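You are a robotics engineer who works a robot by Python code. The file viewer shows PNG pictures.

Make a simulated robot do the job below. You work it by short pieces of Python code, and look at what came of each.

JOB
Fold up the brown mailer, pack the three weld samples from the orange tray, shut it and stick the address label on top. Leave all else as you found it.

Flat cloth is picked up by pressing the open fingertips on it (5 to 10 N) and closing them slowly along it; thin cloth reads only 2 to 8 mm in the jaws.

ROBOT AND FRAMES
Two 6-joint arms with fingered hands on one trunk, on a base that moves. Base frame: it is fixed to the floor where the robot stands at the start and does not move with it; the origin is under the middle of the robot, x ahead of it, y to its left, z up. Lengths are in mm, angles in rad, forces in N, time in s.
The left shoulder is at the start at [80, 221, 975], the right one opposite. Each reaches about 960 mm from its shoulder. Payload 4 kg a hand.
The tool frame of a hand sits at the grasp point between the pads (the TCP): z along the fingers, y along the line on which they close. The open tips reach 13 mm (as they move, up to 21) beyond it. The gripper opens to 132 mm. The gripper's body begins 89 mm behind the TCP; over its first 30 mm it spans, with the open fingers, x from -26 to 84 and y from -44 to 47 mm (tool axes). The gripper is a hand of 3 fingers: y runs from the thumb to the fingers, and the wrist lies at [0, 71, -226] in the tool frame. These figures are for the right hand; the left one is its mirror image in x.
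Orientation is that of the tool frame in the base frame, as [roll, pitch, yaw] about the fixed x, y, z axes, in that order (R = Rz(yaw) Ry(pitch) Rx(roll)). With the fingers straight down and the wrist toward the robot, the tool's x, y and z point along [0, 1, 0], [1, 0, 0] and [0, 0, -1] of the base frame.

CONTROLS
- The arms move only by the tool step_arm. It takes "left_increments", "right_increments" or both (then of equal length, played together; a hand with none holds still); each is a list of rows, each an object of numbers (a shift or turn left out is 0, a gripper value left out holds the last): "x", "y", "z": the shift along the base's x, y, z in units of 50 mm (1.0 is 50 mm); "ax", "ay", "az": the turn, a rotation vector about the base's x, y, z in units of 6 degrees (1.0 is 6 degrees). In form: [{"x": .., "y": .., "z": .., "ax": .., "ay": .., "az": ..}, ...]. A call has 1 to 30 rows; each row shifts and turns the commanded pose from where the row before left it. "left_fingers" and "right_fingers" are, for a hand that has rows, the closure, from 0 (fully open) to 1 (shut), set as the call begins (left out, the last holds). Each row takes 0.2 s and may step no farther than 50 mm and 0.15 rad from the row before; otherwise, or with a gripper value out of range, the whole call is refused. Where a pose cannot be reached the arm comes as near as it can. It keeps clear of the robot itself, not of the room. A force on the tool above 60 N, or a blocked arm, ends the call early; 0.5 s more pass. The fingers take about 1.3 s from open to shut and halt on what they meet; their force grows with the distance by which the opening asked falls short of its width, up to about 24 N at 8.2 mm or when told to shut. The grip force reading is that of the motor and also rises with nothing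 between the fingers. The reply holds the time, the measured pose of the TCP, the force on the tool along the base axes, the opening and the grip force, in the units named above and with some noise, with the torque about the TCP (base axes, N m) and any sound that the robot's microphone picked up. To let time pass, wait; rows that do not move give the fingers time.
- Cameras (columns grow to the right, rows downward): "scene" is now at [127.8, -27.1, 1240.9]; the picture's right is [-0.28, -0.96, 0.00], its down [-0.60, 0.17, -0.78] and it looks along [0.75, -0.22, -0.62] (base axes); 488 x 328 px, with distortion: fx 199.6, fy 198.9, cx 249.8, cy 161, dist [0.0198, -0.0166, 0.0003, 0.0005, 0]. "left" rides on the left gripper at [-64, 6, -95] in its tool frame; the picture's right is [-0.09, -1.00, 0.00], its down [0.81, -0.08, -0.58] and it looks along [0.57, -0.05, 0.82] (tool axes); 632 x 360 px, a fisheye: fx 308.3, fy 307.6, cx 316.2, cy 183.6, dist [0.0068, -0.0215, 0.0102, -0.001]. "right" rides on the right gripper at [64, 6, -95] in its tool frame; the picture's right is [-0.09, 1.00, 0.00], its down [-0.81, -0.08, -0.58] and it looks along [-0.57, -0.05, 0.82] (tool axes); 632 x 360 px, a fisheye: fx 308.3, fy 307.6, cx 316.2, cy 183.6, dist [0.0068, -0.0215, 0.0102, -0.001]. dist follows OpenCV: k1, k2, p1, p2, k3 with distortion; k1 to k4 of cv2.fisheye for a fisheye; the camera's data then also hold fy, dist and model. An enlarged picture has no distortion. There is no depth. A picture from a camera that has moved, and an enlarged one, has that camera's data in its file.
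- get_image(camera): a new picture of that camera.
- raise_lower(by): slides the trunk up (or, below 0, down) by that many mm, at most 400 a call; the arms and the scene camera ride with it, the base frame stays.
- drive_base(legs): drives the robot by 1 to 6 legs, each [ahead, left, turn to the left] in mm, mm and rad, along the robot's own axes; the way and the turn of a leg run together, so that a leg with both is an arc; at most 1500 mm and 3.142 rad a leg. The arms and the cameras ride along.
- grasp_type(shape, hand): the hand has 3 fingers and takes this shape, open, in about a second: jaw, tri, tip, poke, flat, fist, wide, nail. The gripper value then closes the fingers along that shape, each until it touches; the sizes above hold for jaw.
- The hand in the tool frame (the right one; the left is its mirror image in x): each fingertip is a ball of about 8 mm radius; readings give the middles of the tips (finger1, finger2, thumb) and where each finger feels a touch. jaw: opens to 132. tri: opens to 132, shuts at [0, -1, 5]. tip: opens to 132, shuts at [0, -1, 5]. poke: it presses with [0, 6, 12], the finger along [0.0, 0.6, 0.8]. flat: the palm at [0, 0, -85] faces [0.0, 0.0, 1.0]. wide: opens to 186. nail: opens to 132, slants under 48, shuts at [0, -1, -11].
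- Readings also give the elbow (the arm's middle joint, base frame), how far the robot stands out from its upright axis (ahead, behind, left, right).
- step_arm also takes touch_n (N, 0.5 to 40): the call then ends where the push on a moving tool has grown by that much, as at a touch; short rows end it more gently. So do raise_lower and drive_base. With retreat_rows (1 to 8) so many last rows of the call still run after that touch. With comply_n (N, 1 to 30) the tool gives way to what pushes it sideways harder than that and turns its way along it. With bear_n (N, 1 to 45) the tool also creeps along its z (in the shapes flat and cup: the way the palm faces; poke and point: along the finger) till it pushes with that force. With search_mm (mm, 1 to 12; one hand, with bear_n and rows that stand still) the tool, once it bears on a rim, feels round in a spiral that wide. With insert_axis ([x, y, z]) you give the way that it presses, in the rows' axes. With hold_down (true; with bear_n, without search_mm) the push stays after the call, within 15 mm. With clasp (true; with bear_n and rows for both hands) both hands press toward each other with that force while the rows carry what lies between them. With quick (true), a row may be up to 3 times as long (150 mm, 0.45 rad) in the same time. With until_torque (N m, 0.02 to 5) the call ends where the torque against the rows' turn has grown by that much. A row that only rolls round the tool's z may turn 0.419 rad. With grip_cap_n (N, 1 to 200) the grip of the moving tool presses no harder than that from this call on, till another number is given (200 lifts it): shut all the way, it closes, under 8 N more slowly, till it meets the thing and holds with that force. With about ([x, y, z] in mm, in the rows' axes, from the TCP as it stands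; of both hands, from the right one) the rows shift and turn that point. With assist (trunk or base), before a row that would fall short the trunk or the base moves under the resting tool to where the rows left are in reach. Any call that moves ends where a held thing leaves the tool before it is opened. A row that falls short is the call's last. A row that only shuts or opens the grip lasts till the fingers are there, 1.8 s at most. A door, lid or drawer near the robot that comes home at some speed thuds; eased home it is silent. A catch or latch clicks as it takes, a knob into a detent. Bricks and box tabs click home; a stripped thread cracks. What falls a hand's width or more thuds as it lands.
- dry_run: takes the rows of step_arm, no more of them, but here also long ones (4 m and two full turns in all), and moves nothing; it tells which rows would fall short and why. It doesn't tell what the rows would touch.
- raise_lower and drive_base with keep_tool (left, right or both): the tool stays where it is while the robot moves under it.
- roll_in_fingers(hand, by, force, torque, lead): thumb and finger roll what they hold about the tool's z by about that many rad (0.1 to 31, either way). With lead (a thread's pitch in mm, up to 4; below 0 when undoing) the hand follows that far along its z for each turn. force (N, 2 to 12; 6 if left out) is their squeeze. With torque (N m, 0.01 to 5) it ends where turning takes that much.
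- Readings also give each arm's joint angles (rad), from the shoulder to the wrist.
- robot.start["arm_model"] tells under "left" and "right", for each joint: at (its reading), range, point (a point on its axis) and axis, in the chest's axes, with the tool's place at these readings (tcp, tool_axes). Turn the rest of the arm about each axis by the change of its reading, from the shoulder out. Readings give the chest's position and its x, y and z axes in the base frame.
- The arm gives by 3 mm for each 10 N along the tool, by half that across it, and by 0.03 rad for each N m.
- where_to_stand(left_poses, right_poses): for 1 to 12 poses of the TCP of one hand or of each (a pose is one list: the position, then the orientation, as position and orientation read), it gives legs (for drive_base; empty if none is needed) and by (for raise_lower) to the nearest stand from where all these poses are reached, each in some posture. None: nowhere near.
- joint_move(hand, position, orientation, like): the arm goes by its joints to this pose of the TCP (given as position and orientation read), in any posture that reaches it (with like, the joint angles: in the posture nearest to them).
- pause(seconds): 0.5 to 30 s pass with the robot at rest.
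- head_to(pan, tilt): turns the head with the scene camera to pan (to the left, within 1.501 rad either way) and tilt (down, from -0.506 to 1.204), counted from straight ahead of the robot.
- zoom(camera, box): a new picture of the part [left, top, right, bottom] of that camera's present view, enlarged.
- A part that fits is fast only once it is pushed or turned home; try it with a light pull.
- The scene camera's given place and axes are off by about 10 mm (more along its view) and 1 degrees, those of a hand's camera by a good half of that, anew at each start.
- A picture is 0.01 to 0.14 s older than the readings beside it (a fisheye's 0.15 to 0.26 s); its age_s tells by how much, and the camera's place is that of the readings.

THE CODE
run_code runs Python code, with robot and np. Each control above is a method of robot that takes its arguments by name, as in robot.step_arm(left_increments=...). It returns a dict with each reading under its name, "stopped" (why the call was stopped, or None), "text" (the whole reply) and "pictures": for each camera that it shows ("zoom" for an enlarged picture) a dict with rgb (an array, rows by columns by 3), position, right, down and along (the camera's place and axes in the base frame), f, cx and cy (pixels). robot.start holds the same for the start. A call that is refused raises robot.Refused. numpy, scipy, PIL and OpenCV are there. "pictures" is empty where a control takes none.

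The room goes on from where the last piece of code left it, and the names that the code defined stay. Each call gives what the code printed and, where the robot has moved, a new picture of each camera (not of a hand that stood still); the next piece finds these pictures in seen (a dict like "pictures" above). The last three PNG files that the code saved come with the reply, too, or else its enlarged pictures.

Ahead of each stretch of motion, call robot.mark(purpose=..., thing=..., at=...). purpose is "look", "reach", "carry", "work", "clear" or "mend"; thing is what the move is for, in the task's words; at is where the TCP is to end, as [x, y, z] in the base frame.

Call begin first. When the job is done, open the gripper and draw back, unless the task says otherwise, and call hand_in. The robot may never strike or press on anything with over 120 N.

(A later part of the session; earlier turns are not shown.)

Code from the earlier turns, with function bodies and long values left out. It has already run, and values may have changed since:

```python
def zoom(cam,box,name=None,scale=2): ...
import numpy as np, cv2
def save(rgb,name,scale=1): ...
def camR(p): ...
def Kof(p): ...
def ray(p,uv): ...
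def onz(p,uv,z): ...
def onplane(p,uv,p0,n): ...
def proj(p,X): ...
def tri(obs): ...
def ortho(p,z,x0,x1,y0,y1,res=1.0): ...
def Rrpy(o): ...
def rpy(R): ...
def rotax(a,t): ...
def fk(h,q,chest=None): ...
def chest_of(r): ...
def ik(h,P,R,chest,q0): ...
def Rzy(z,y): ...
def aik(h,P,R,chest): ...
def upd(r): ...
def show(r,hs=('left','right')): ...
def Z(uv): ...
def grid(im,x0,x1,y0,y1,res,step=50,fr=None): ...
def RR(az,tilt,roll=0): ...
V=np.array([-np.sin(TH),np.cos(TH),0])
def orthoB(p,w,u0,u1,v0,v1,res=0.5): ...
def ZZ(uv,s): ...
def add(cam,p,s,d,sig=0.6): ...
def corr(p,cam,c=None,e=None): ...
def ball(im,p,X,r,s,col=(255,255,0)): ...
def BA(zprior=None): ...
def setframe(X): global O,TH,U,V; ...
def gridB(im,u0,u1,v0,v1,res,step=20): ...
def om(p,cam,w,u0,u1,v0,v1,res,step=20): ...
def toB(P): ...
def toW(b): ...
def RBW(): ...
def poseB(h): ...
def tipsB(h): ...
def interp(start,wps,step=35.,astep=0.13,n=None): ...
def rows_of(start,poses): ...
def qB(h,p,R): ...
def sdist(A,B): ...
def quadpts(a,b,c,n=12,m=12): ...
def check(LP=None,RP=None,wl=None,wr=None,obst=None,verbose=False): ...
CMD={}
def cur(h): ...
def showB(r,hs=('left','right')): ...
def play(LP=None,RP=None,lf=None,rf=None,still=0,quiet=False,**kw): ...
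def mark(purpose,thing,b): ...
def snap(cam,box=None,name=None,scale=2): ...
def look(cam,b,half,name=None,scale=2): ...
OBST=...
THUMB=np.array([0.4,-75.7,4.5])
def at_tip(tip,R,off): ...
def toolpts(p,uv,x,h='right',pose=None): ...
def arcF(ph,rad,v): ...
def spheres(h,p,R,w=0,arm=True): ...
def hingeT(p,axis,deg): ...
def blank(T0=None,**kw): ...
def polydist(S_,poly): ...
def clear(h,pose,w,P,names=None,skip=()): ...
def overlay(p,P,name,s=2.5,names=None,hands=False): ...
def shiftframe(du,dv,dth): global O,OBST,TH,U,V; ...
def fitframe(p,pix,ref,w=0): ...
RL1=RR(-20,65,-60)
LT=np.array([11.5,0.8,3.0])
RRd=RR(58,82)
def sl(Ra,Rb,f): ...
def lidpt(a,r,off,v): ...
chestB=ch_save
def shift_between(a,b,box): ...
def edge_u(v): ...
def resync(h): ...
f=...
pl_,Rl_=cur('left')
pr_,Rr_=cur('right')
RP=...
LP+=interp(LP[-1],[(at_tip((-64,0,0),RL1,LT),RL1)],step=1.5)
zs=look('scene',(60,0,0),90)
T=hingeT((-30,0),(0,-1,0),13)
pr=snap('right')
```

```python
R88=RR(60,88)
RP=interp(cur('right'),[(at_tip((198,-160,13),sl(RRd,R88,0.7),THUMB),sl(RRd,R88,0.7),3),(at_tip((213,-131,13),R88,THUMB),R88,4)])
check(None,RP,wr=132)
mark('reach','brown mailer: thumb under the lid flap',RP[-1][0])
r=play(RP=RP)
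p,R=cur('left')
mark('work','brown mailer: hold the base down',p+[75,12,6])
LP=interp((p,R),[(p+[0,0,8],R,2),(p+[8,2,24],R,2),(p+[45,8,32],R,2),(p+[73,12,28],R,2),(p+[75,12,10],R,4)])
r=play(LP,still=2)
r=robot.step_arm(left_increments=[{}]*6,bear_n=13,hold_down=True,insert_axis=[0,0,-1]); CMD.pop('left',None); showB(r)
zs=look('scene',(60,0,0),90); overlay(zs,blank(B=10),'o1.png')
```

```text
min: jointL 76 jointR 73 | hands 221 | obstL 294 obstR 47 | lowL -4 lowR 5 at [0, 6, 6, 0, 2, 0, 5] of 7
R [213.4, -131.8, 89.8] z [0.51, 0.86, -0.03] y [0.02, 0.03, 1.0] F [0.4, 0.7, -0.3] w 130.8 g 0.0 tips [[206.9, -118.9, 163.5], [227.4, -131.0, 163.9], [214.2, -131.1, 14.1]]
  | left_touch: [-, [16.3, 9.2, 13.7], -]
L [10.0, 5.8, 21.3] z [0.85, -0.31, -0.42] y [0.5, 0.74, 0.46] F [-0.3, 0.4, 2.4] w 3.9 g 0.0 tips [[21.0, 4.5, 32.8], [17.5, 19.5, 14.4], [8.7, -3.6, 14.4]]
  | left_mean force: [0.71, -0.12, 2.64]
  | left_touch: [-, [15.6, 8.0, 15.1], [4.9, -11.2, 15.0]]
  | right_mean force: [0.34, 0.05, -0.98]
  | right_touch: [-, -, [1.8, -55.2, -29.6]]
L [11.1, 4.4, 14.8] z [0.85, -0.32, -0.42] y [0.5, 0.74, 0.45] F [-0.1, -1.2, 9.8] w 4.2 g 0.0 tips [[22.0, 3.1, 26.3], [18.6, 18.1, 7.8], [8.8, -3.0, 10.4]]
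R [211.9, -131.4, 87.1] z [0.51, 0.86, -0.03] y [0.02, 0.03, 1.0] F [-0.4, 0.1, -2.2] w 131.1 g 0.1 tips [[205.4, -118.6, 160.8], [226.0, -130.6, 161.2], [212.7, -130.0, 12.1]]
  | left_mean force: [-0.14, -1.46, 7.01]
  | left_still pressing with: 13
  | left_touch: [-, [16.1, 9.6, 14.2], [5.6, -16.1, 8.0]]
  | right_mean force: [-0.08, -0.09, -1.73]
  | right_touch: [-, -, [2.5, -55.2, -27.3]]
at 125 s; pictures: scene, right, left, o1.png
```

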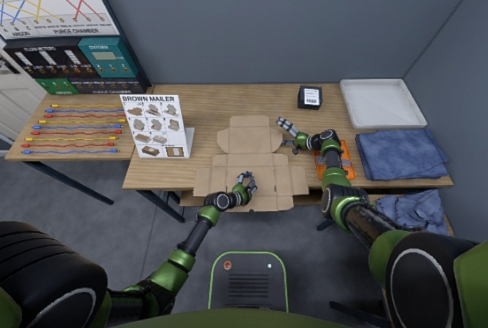

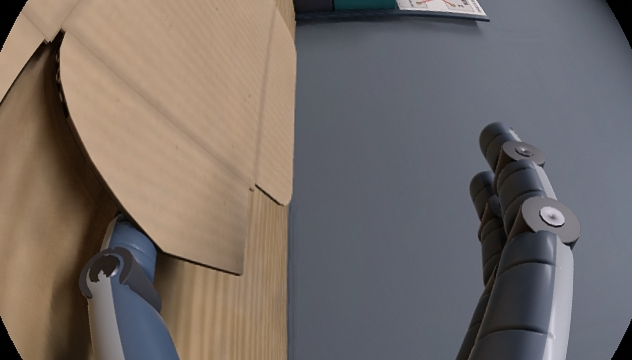

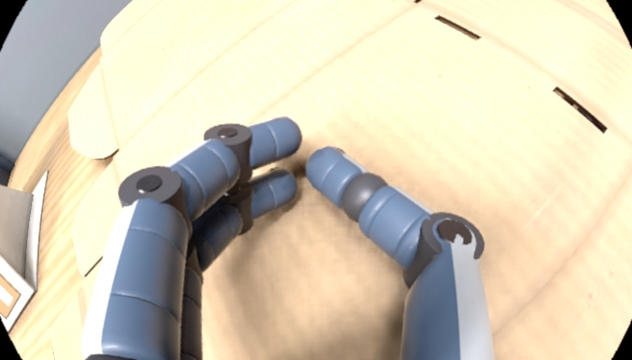

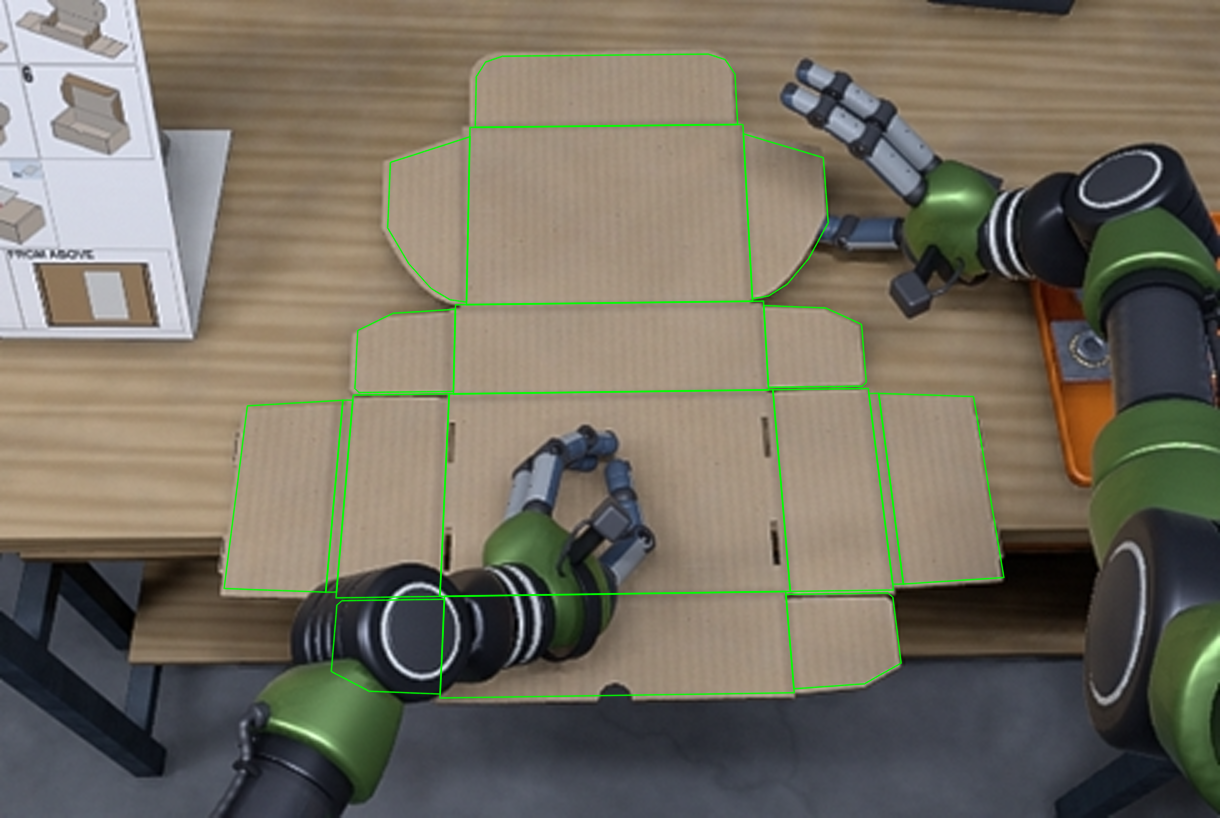

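```python
def thumb(w): return np.array([0.3,-(w/2+9),4.2])
def Rlid(a):
    f=np.clip((a-25)/60,0,1); return rotax([0,-1,0],np.radians(np.clip(a-25,0,200)*0.62))@RR(60+25*f,88)
for a in (26,40,55,70,85,100,110,120,130):
    R=Rlid(a); pose=(at_tip(lidpt(a,128,9,-104),R,thumb(60)),R); q,mg=qB('right',*pose)
    print(a,round(mg,2),q.round(2),clear('right',pose,60,blank(B=a),['lid','tuck','dR','eBR','iR'],skip=(18,)),round(sdist(spheres('right',*pose,60),spheres('left',*poseB('left'),4))),clear('left',poseB('left'),4,blank(B=a),['B','lid','tuck']))
```

```text
26 0.85 [ 0.18  0.39  0.    0.91  0.88 -1.15 -1.57] {'lid': 1.6, 'tuck': 60.4, 'dR': -6.9, 'eBR': 26.4, 'iR': 64.0} 160 {'B': 50.2, 'lid': 106.8, 'tuck': 246.0}
40 0.8 [ 0.2   0.34  0.    1.02  0.94 -1.2  -1.73] {'lid': 1.9, 'tuck': 53.2, 'dR': -6.8, 'eBR': 33.6, 'iR': 76.4} 170 {'B': 50.1, 'lid': 98.9, 'tuck': 235.0}
55 0.75 [ 0.23  0.29  0.    1.15  0.98 -1.25 -1.9 ] {'lid': 2.3, 'tuck': 45.4, 'dR': -5.7, 'eBR': 39.7, 'iR': 88.9} 171 {'B': 49.9, 'lid': 88.7, 'tuck': 218.1}
70 0.71 [ 0.25  0.22  0.    1.27  1.02 -1.3  -2.06] {'lid': 2.7, 'tuck': 37.7, 'dR': -3.6, 'eBR': 44.5, 'iR': 98.9} 158 {'B': 49.9, 'lid': 76.9, 'tuck': 197.5}
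85 0.67 [ 0.27  0.15  0.    1.39  1.05 -1.33 -2.24] {'lid': 3.1, 'tuck': 30.0, 'dR': -0.9, 'eBR': 48.9, 'iR': 98.2} 129 {'B': 47.4, 'lid': 63.2, 'tuck': 162.6}
100 0.59 [ 0.31  0.04  0.    1.49  1.14 -1.29 -2.41] {'lid': 3.2, 'tuck': 22.3, 'dR': -1.3, 'eBR': 48.8, 'iR': 84.3} 102 {'B': 39.6, 'lid': 47.2, 'tuck': 116.8}
110 0.45 [ 0.33 -0.03  0.    1.51  1.22 -1.26 -2.56] {'lid': 3.2, 'tuck': 17.3, 'dR': -1.7, 'eBR': 48.7, 'iR': 70.6} 87 {'B': 32.6, 'lid': 35.7, 'tuck': 85.6}
120 0.28 [ 0.36 -0.08  0.    1.51  1.31 -1.24 -2.72] {'lid': 3.2, 'tuck': 12.3, 'dR': -2.2, 'eBR': 48.7, 'iR': 53.4} 77 {'B': 23.8, 'lid': 23.7, 'tuck': 54.9}
130 0.09 [ 0.39 -0.12  0.    1.48  1.4  -1.24 -2.91] {'lid': 3.2, 'tuck': 7.6, 'dR': -2.6, 'eBR': 48.7, 'iR': 33.8} 74 {'B': 12.3, 'lid': 9.9, 'tuck': 18.0}
at 125 s; pictures: none, as the robot has not moved
```

```python
r=robot.step_arm(left_increments=[{}]*4,bear_n=18,hold_down=True,insert_axis=[0,0,-1]); showB(r,('left',))
def Rlid(a):
    f=np.clip((a-25)/60,0,1); return rotax([0,-1,0],np.radians(np.clip(a-25,0,200)*0.62))@RR(60+25*f,91)
def lidpose(a,r=128,v=-104,off=9): R=Rlid(a); return (at_tip(lidpt(a,r,off,v),R,thumb(54)),R)
p,R=cur('right'); print(p,lidpose(30)[0])
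mark('work','brown mailer: fold the back wall up',lidpose(120)[0])
RP=interp((p,R),[lidpose(30,132,-112)+(6,)])+[lidpose(a) for a in (33,36,40)]
r=play(RP=RP,rf=1-54/132.,still=3)
def crease(r):
    F=RBW().T@np.array(r['right_mean force']); t=tipsB('right')[2]; return round(((t[0]-75)*F[2]-(t[2])*F[0])/1000,3), round(np.degrees(np.arctan2(t[2],t[0]-75))+4,1)
print('torque, angle',crease(r))
r=play(RP=[lidpose(a) for a in (44,48,52,56,60)],still=3); print('torque, angle',crease(r))
zs=look('scene',(60,0,50),90); overlay(zs,blank(B=60),'o1.png')
```

```text
L [10.8, 4.3, 14.3] z [0.85, -0.32, -0.41] y [0.5, 0.74, 0.45] F [-1.9, 0.5, 17.7] w 3.0 g 0.0 tips [[21.7, 3.0, 25.9], [18.4, 17.9, 7.3], [9.8, -3.8, 8.5]]
  | left_mean force: [-1.77, -0.67, 15.71]
  | left_still pressing with: 18
  | left_touch: [-, [16.5, 9.4, 15.3], [5.2, -16.8, 9.0]]
  | right_mean force: [-0.03, 0.06, -2.21]
  | right_touch: [-, -, [3.2, -55.5, -28.1]]
[ 212.41872675 -132.8067948    88.81093334] [ 186.4164424  -108.40630721   91.16652825]
R [170.8, -108.9, 109.6] z [0.4, 0.91, 0.08] y [-0.17, -0.02, 0.99] F [2.1, -0.3, -1.0] w 51.0 g 0.0 tips [[151.6, -110.8, 141.1], [173.1, -121.1, 145.4], [172.2, -120.1, 72.6]]
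  | left_mean force: [-2.49, 3.3, 19.34]
  | left_still pressing with: 18
  | left_touch: [-, -, [5.7, -17.8, 8.4]]
  | right_mean force: [1.48, 0.86, -1.63]
  | right_touch: [-, -, [3.7, -30.5, -13.5]]
torque, angle (np.float64(-0.277), np.float64(40.8))
R [130.8, -108.0, 137.8] z [0.24, 0.96, 0.11] y [-0.37, -0.02, 0.93] F [1.0, -0.4, -1.1] w 54.2 g 0.1 tips [[105.8, -111.9, 164.7], [127.1, -118.8, 173.9], [142.0, -115.0, 104.7]]
  | left_mean force: [-2.98, 3.69, 18.86]
  | left_still pressing with: 18
  | left_touch: [-, -, [5.2, -18.2, 8.0]]
  | right_mean force: [1.39, 0.38, -2.14]
  | right_touch: [-, -, [4.8, -29.5, -8.2]]
torque, angle (np.float64(-0.294), np.float64(61.4))
at 132 s; pictures: scene, right, o1.png
```

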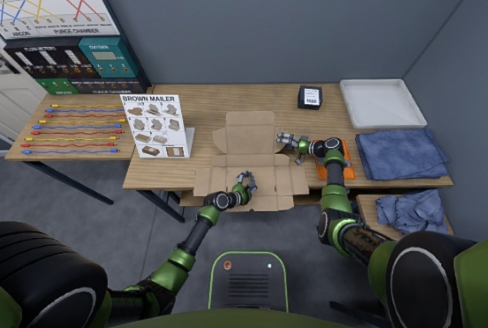

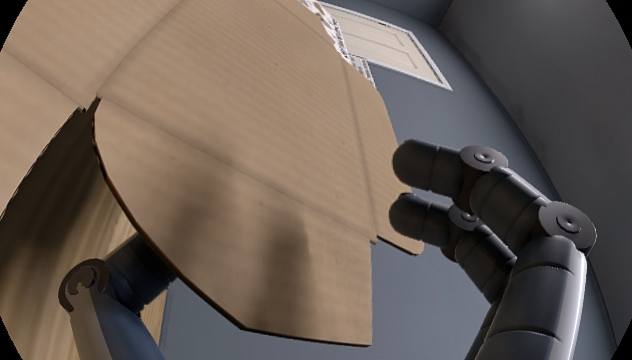

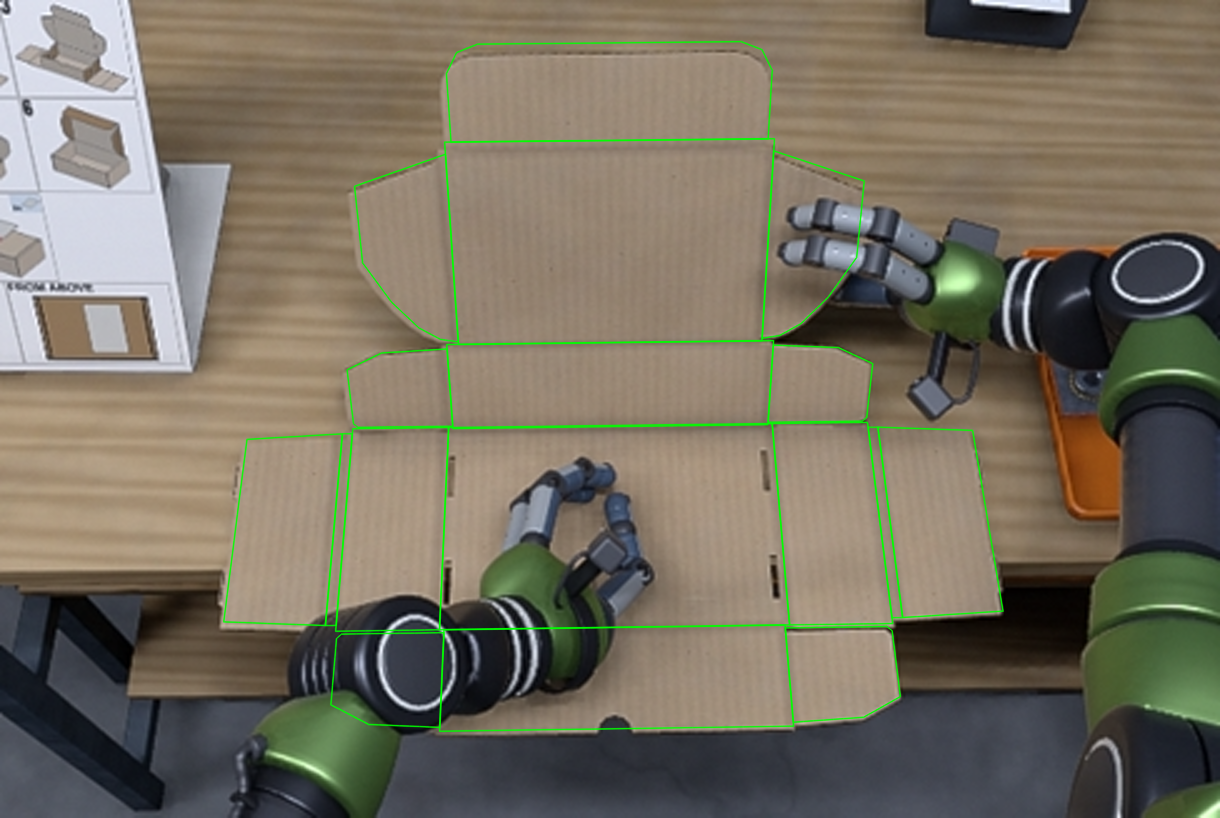

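```python
r=play(RP=[lidpose(a,v=-101) for a in (65,71,77,83,89,95,100,105,109,112)],still=3); print('torque, angle',crease(r))
zs=look('scene',(60,0,80),90); overlay(zs,blank(B=112),'o1.png')
r=play(RP=[lidpose(a,v=-101) for a in (108,104,100)],still=3); print('torque, angle',crease(r))
r=play(RP=[lidpose(a,v=-101) for a in (96,92,88)],still=3); print('torque, angle',crease(r))
zs=look('scene',(60,0,80),90); overlay(zs,blank(B=88),'o2.png')
```

```text
R [5.8, -105.0, 143.2] z [0.04, 1.0, 0.09] y [-0.81, -0.02, 0.59] F [1.8, -0.5, 0.8] w 54.6 g 0.1 tips [[-29.1, -111.2, 153.4], [-15.4, -114.0, 173.2], [34.7, -111.6, 120.7]]
  | left_mean force: [-1.36, 3.51, 17.67]
  | left_still pressing with: 18
  | left_touch: [-, -, [5.5, -17.6, 8.4]]
  | right_mean force: [1.44, -0.48, 0.32]
  | right_touch: [-, -, [7.3, -31.7, -6.7]]
torque, angle (np.float64(-0.17), np.float64(112.5))
R [33.6, -105.8, 151.1] z [0.05, 1.0, 0.08] y [-0.73, -0.02, 0.69] F [1.4, 1.1, 0.5] w 54.0 g 0.1 tips [[0.2, -112.0, 165.6], [16.3, -114.7, 183.6], [59.8, -113.0, 125.6]]
  | left_mean force: [-1.77, 3.41, 17.75]
  | left_still pressing with: 18
  | left_touch: [-, -, [4.8, -18.3, 8.3]]
  | right_mean force: [0.72, 0.07, 0.41]
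  | right_touch: [-, -, [6.8, -31.3, -8.0]]
torque, angle (np.float64(-0.096), np.float64(100.9))
R [65.3, -105.7, 154.2] z [0.06, 1.0, 0.07] y [-0.63, -0.02, 0.78] F [0.6, -0.3, 0.2] w 54.2 g 0.1 tips [[34.2, -111.9, 173.0], [52.4, -114.6, 188.7], [88.0, -111.8, 125.5]]
  | left_mean force: [-1.99, 3.26, 17.99]
  | left_still pressing with: 18
  | left_touch: [-, -, [4.6, -18.1, 9.1]]
  | right_mean force: [0.98, 0.24, -0.08]
  | right_touch: [-, -, [6.6, -31.0, -7.8]]
torque, angle (np.float64(-0.128), np.float64(88.1))
at 139 s; pictures: scene, right, o1.png, o2.png
```

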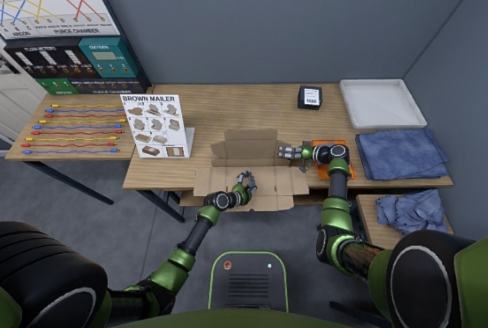

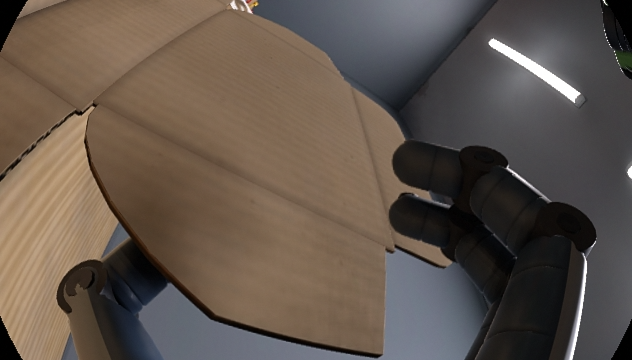

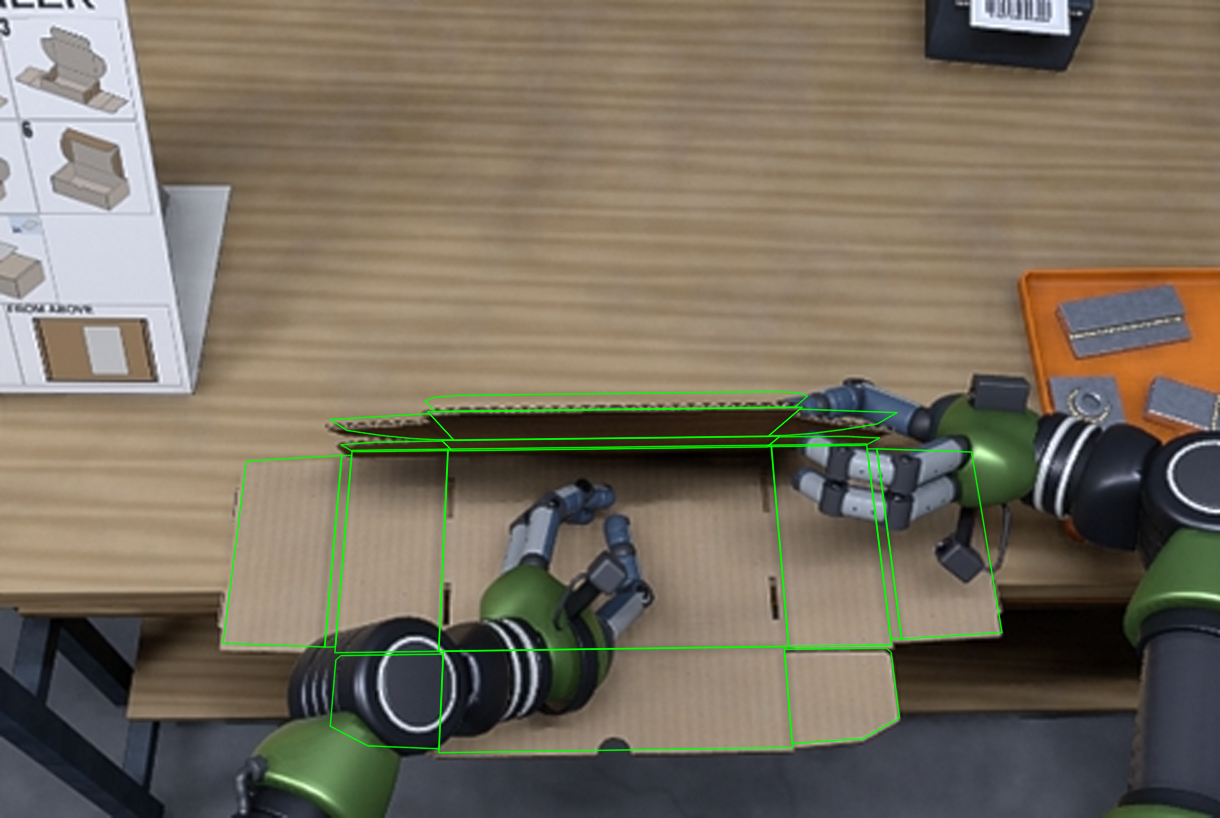

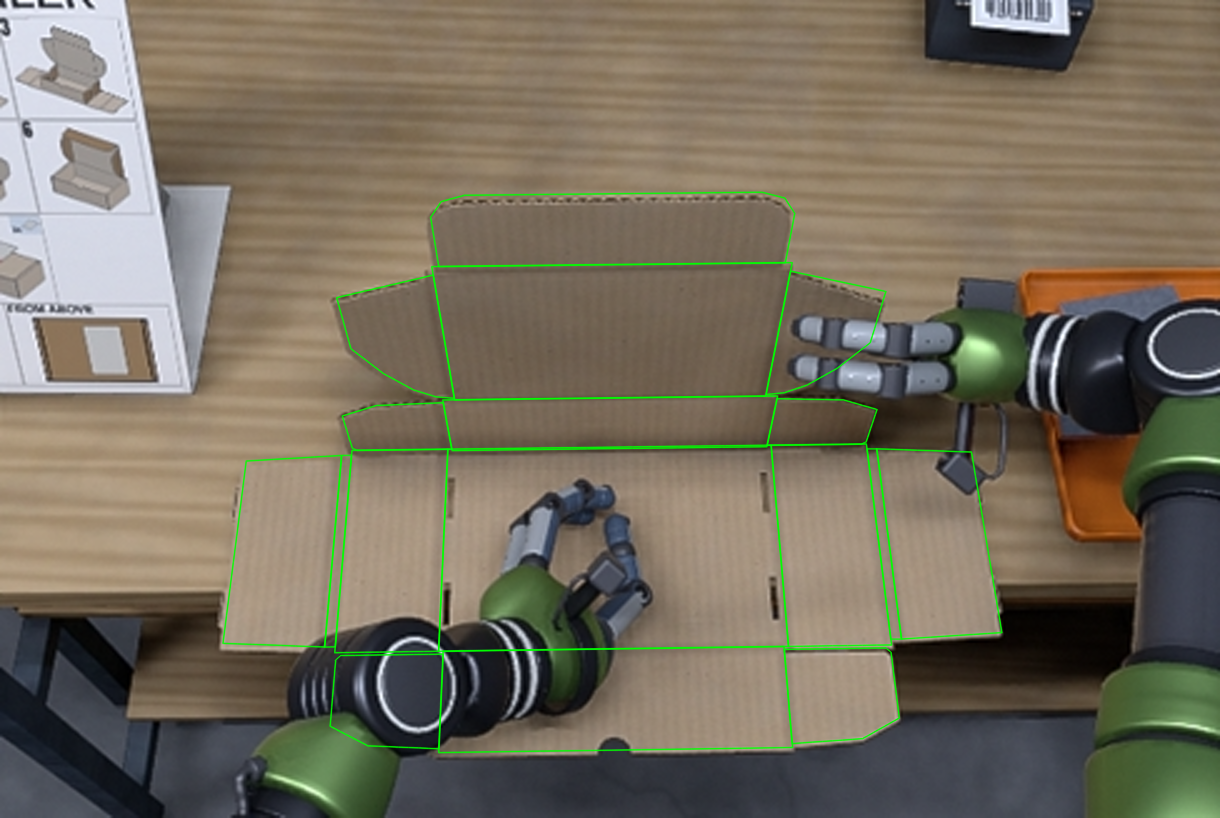

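```python
r=robot.pause(seconds=1.5); upd(r); print('torque, angle',crease(r))
for seq in ((84,80,76),(72,68,64),(60,56,52),(48,44,40)):
    r=play(RP=[lidpose(a,v=-101) for a in seq],still=5,quiet=True); print('torque, angle',crease(r),r.get('right_touch'))
    if not r.get('right_touch'): break
zs=look('scene',(60,0,80),90); overlay(zs,blank(B=seq[-1]),'o2.png')
```

```text
torque, angle (np.float64(-0.12), np.float64(88.0))
torque, angle (np.float64(-0.062), np.float64(76.4)) [None, None, [5.0, -30.3, -7.7]]
torque, angle (np.float64(-0.105), np.float64(64.1)) [None, None, [6.2, -30.3, -8.5]]
torque, angle (np.float64(0.001), np.float64(51.9)) [None, None, [4.7, -28.7, -8.2]]
torque, angle (np.float64(-0.025), np.float64(40.4)) None
at 148 s; pictures: scene, right, o2.png
```

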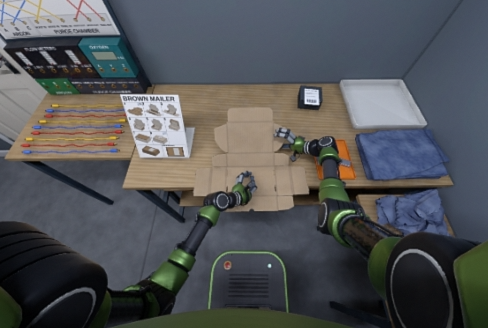

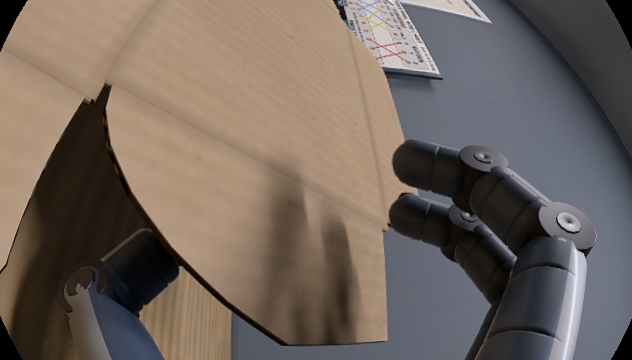

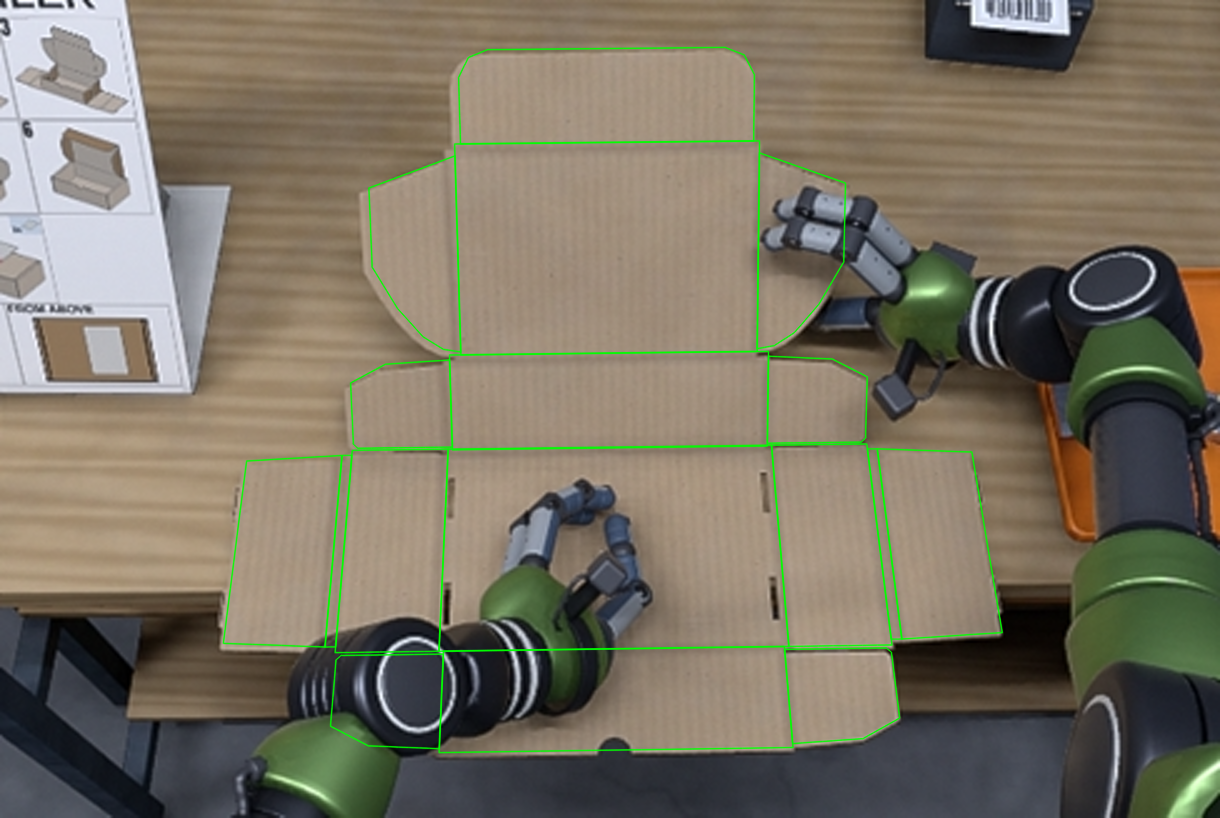

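```python
TL4=np.array([-0.5,-10.5,4])
for az,tilt,roll in ((-65,40,0),(-50,40,0),(-65,35,-30),(-40,45,-40),(-30,50,-60),(-50,50,-40),(-80,35,0)):
    R=RR(az,tilt,roll); S_=spheres('left',np.zeros(3),R,4,False); low=S_[:,2]-S_[:,3]; i=low.argmin()
    p=np.array([-2,180,8.])-S_[i,:3]; oth=np.delete(low,[0,1,2,9,10,11,18,19,20]).min()-low[i]
    c=min(min(clear('left',(p,R),4,blank(B=a),['lid','tuck','dL','eBL']).values()) for a in (90,110,130,150,160,170))
    print(az,tilt,roll,i,round(oth,1),round(qB('left',p,R)[1],2),c,round(sdist(spheres('left',p,R,4),OBST)))
def Rlid2(a):
    f=np.clip((a-40)/50,0,1); return rotax([0,-1,0],np.radians(np.interp(a,[40,90,130,170],[9,18,30,35])))@RR(66+19*f,np.interp(a,[40,90,170],[91,90,80]))
def lidpose2(a,r=150,v=-100,off=9): R=Rlid2(a); return (at_tip(lidpt(a,r,off,v),R,THUMB),R)
for a in (42,55,70,85,100,115,130,145,160,170):
    pose=lidpose2(a); q,mg=qB('right',*pose)
    print(a,round(mg,2),q.round(2),clear('right',pose,132,blank(B=a),['lid','tuck','dR','eBR','iR'],skip=(18,)))
```

```text
-65 40 0 18 7.7 0.36 -0.0 154
-50 40 0 18 7.7 0.36 -1.3 155
-65 35 -30 18 10.1 0.06 0.0 145
-40 45 -40 18 7.5 0.23 2.4 137
-30 50 -60 0 9.4 0.41 -6.6 156
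-50 50 -40 18 5.8 0.21 5.4 135
-80 35 0 18 9.4 0.33 -0.0 142
42 0.72 [ 0.2   0.34  0.    1.15  0.96 -1.29 -1.65] {'lid': -1.9, 'tuck': 55.5, 'dR': -9.1, 'eBR': 70.6, 'iR': 123.1}
55 0.61 [ 0.22  0.3   0.    1.28  0.95 -1.4  -1.67] {'lid': -1.5, 'tuck': 54.5, 'dR': -9.1, 'eBR': 77.2, 'iR': 140.8}
70 0.49 [ 0.24  0.25  0.    1.41  0.95 -1.51 -1.71] {'lid': -0.8, 'tuck': 52.5, 'dR': -8.0, 'eBR': 79.3, 'iR': 153.3}
85 0.4 [ 0.26  0.19  0.    1.53  0.94 -1.61 -1.77] {'lid': 0.2, 'tuck': 34.9, 'dR': -10.0, 'eBR': 80.2, 'iR': 158.2}
100 0.38 [ 0.28  0.08  0.    1.68  0.94 -1.63 -1.83] {'lid': 0.9, 'tuck': 21.6, 'dR': -9.4, 'eBR': 80.7, 'iR': 159.2}
115 0.42 [ 0.31 -0.05  0.    1.81  0.93 -1.59 -1.91] {'lid': 1.4, 'tuck': 18.5, 'dR': -5.6, 'eBR': 81.1, 'iR': 150.7}
130 0.48 [ 0.35 -0.18  0.    1.88  0.94 -1.52 -2.03] {'lid': 2.1, 'tuck': 27.2, 'dR': -1.1, 'eBR': 81.3, 'iR': 132.9}
145 0.55 [ 0.37 -0.27  0.    1.89  0.93 -1.46 -2.14] {'lid': 2.9, 'tuck': 48.0, 'dR': 2.7, 'eBR': 81.4, 'iR': 108.0}
160 0.63 [ 0.4  -0.33  0.    1.85  0.93 -1.38 -2.26] {'lid': 3.8, 'tuck': 49.2, 'dR': 3.6, 'eBR': 81.3, 'iR': 78.6}
170 0.67 [ 0.4  -0.36  0.    1.79  0.94 -1.31 -2.34] {'lid': 4.3, 'tuck': 50.2, 'dR': 4.1, 'eBR': 81.1, 'iR': 60.2}
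at 148 s; pictures: none, as the robot has not moved
```

```python
RL2=RR(-55,42,-15)
pl_,Rl_=poseB('left'); CMD['left']=(pl_+[0.5,0,-5],Rl_)
LP=interp(cur('left'),[(pl_+[0,0,18],Rl_,2),(pl_+[-5,70,45],sl(Rl_,RL2,0.4),3),(at_tip((-2,175,40),RL2,TL4),RL2,4),(at_tip((-2,186,20),RL2,TL4),RL2,2)])
RP=interp(cur('right'),[lidpose2(38)+(len(LP),)])
check(LP,RP,wl=4,wr=132)
mark('work','brown mailer: hold the side panel down',at_tip((-2,186,8),RL2,TL4))
r=play(LP,RP,rf=0.0); resync('left')
p,R=cur('left')
r=play(LP=interp((p,R),[(p+[0,0,-18],R)],step=2.5),touch_n=4)
r=robot.step_arm(left_increments=[{}]*7,bear_n=20,hold_down=True,insert_axis=[0,0,-1]); showB(r)
zs=look('scene',(60,0,80),90); overlay(zs,blank(B=47),'o2.png')
```

```text
min: jointL 16 jointR 74 | hands 162 | obstL 148 obstR 78 | lowL 7 lowR 31 at [13, 15, 1, 15, 0, 0, 0] of 16
L [2.5, 183.5, 25.0] z [0.38, -0.54, -0.75] y [0.62, -0.45, 0.64] F [0.2, 0.9, 0.3] w 4.5 g 0.0 tips [[2.6, 168.3, 29.5], [19.6, 184.9, 26.1], [-3.3, 186.0, 14.4]]
R [184.3, -106.3, 158.6] z [0.4, 0.91, 0.09] y [-0.17, -0.02, 0.99] F [0.8, -0.9, -1.1] w 131.9 g 0.0 tips [[163.1, -97.7, 230.5], [185.4, -106.9, 233.1], [199.1, -101.8, 84.5]]
  | right_touch: [-, -, [7.0, -42.1, -56.5]]
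resync left [-0.8 -0.4 -4.6]
STOPPED: stopped in row 7 (left hand): the force on the tool changed by as much as was asked; the commanded pose now lies on the row's line, as far along as the tool got
L [2.6, 185.1, 17.9] z [0.39, -0.54, -0.75] y [0.62, -0.45, 0.64] F [1.5, -0.6, 2.8] w 3.9 g 0.0 tips [[2.6, 169.8, 22.4], [19.6, 186.4, 19.0], [-2.0, 187.8, 9.0]]
  | left_touch: [-, -, [5.1, -11.6, 14.0]]
  | right_touch: [-, -, [8.2, -42.8, -57.1]]
  | stopped in row 7 (left hand): the force on the tool changed by as much as was asked; the commanded pose now lies on the row's line, as far along as the tool got
L [0.9, 184.9, 15.1] z [0.39, -0.54, -0.75] y [0.62, -0.45, 0.64] F [-4.5, 0.7, 24.3] w 4.0 g 0.0 tips [[0.9, 169.7, 19.6], [17.9, 186.2, 16.3], [-2.4, 187.2, 9.3]]
R [183.9, -106.2, 158.2] z [0.4, 0.91, 0.09] y [-0.17, -0.02, 0.99] F [-0.2, -0.1, 0.1] w 130.1 g 0.1 tips [[162.6, -97.6, 230.1], [184.9, -106.8, 232.7], [197.9, -101.9, 85.3]]
  | left_mean force: [-3.95, 0.41, 16.11]
  | left_still pressing with: 20
  | left_touch: [-, -, [5.3, -13.0, 8.4]]
  | right_mean force: [0.06, -0.41, -0.03]
  | right_touch: [-, -, [8.0, -44.8, -57.7]]
at 156 s; pictures: scene, right, left, o2.png
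```

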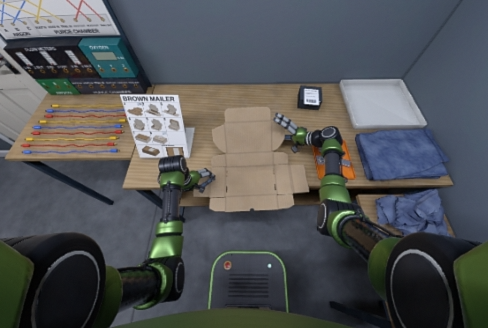

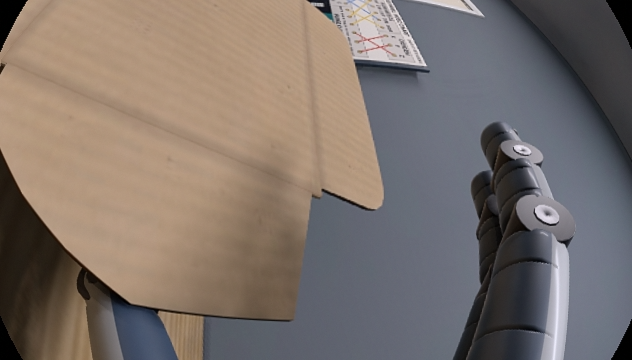

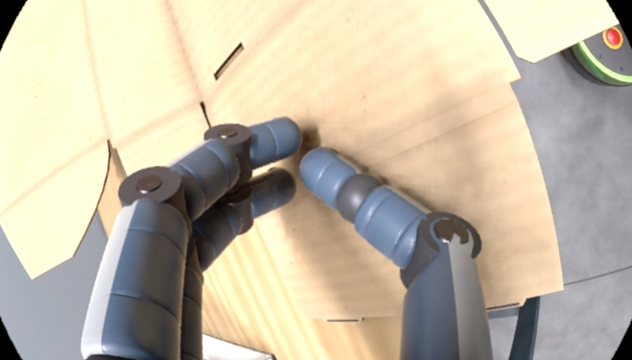

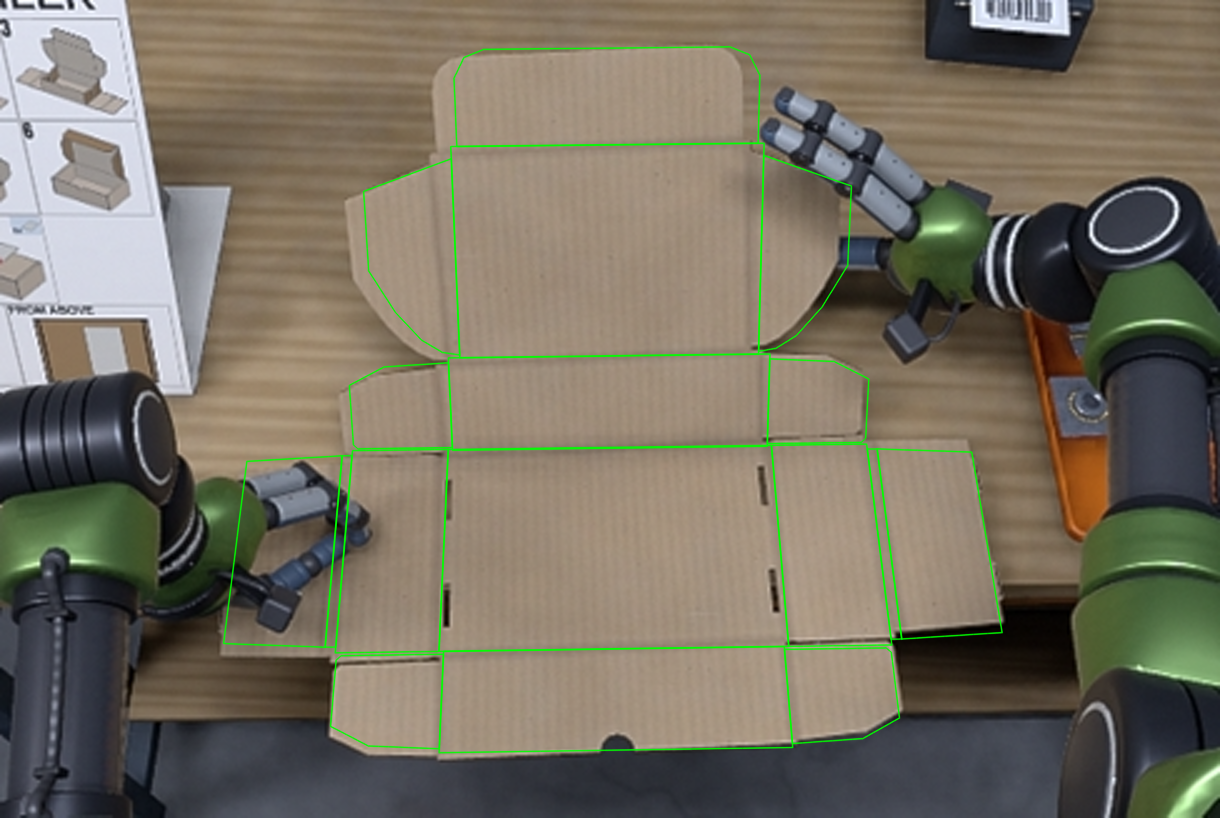

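```python
f=fitframe(zs,Z([(449,499),(446,608),(763,485),(773,590),(439,760),(794,744)]),[(39,109.5),(-39,109.5),(39,-109.5),(-39,-109.5),(-142,112),(-142,-112)]); print(f); shiftframe(*f)
print(clear('left',poseB('left'),4,blank(B=160),['lid','tuck','dL','eBL']))
mark('work','brown mailer: pre-fold the back wall',lidpose2(160)[0])
r=play(RP=[lidpose2(a) for a in (42,48,55,62,69,76,83,90,97,104,111,118,124,130)],still=3); print('torque, angle',crease(r))
zs=look('scene',(20,0,60),90); overlay(zs,blank(B=130),'o1.png')
```

```text
resid [[0.8, -0.8], [-1.9, 0.4], [1.7, -1.4], [0.9, 0.0], [-0.7, 1.3], [-0.8, 0.5]]
(np.float64(-0.783593752073422), np.float64(2.7433578111202883), np.float64(1.7903240701163983))
{'lid': 55.4, 'tuck': 86.9, 'dL': 25.6, 'eBL': -1.8}
R [-51.1, -97.7, 183.7] z [0.11, 0.99, -0.02] y [-0.5, 0.08, 0.86] F [0.6, -0.6, 0.6] w 131.8 g 0.0 tips [[-97.8, -85.4, 241.8], [-76.3, -86.8, 253.0], [-13.3, -99.7, 118.0]]
  | left_mean force: [1.99, -2.64, 18.66]
  | left_still pressing with: 20
  | left_touch: [-, -, [5.1, -14.2, 13.7]]
  | right_mean force: [0.7, -0.34, 0.55]
  | right_touch: [-, -, [7.9, -74.6, 0.4]]
torque, angle (np.float64(-0.119), np.float64(130.8))
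at 161 s; pictures: scene, right, left, o1.png
```

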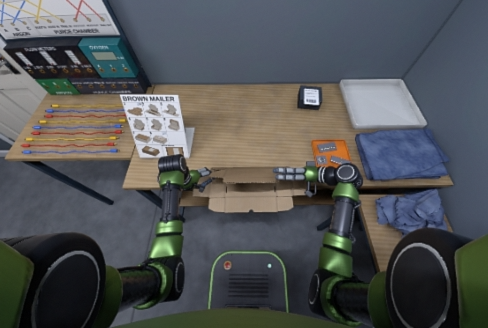

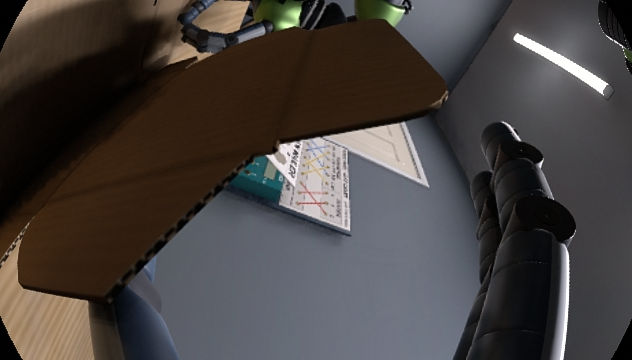

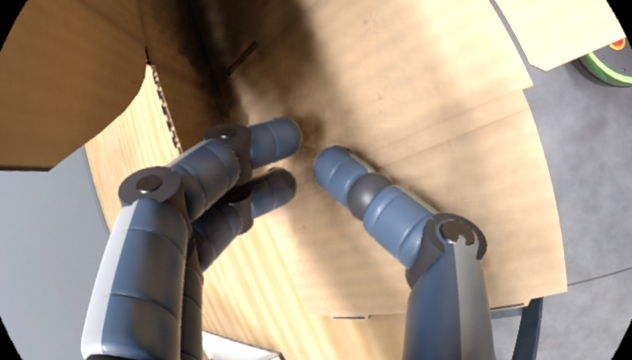

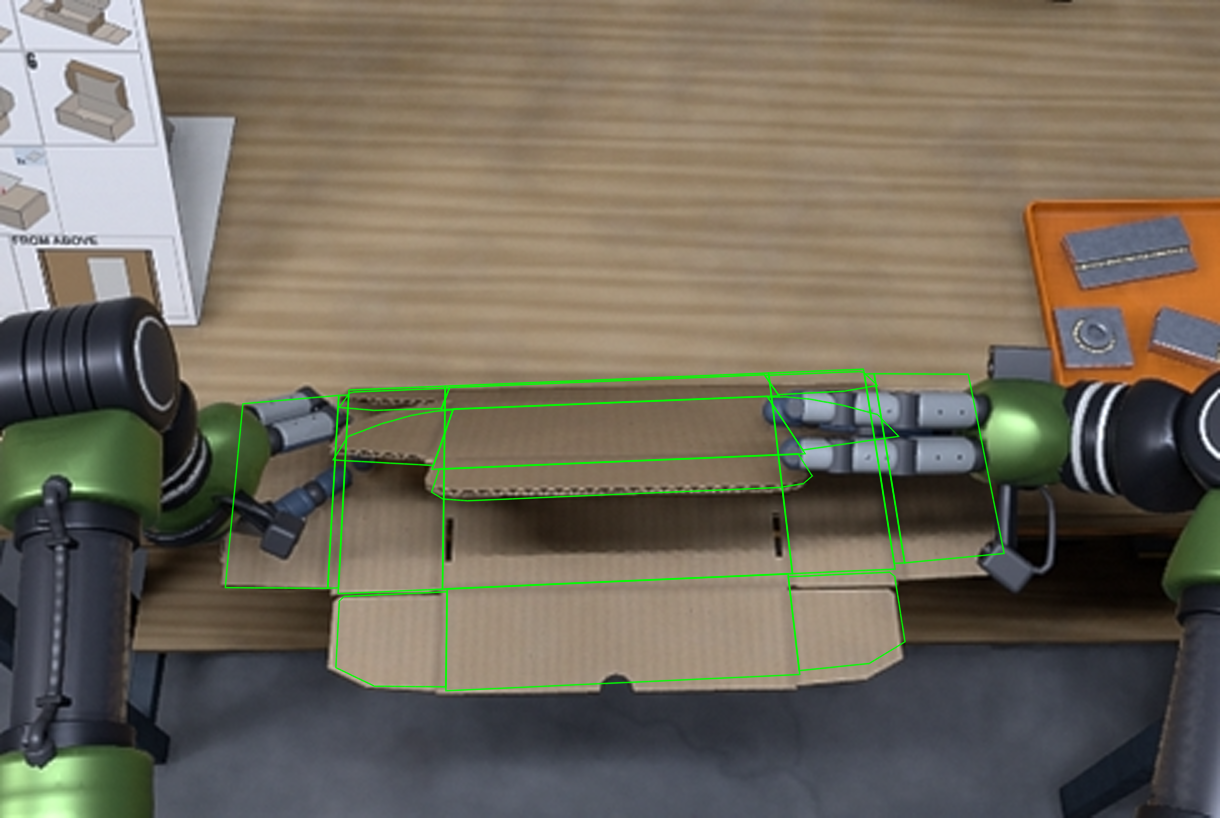

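```python
shiftframe(-3,-1,-1.7)
r=play(RP=[lidpose2(a) for a in (135,140,145,150,154,157,160)],still=8); print('torque, angle',crease(r))
zs=look('scene',(0,0,40),90); overlay(zs,blank(B=160),'o1.png')
mark('clear','brown mailer: let the back wall spring up',lidpose2(75)[0])
r=play(RP=[lidpose2(a) for a in (155,148,140,132,124,116,108,100,93,86,80)],still=3); print('torque, angle',crease(r))
zs=look('scene',(40,0,80),90); overlay(zs,blank(B=90),'o2.png')
```

```text
R [-106.8, -91.2, 123.1] z [0.15, 0.99, -0.07] y [-0.54, 0.14, 0.83] F [0.2, 1.6, 3.2] w 130.4 g 0.1 tips [[-156.4, -74.2, 177.4], [-135.7, -75.6, 189.9], [-65.0, -98.9, 60.4]]
  | left_mean force: [1.05, -1.13, 19.22]
  | left_still pressing with: 20
  | left_touch: [-, -, [4.8, -13.0, 12.5]]
  | right_mean force: [0.12, 0.98, 3.09]
  | right_touch: [-, -, [4.4, -84.0, 8.8]]
torque, angle (np.float64(-0.453), np.float64(160.7))
R [87.8, -103.6, 218.3] z [0.14, 0.99, 0.05] y [-0.28, -0.01, 0.96] F [0.4, -0.3, -0.7] w 131.5 g 0.1 tips [[56.0, -97.2, 286.5], [79.3, -100.0, 292.2], [108.9, -99.0, 147.4]]
  | left_mean force: [-0.18, -1.28, 20.38]
  | left_still pressing with: 20
  | left_touch: [-, -, [4.8, -12.9, 12.3]]
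  | right_mean force: [0.43, 0.17, 0.16]
torque, angle (np.float64(-0.062), np.float64(81.1))
at 167 s; pictures: scene, right, o1.png, o2.png
```

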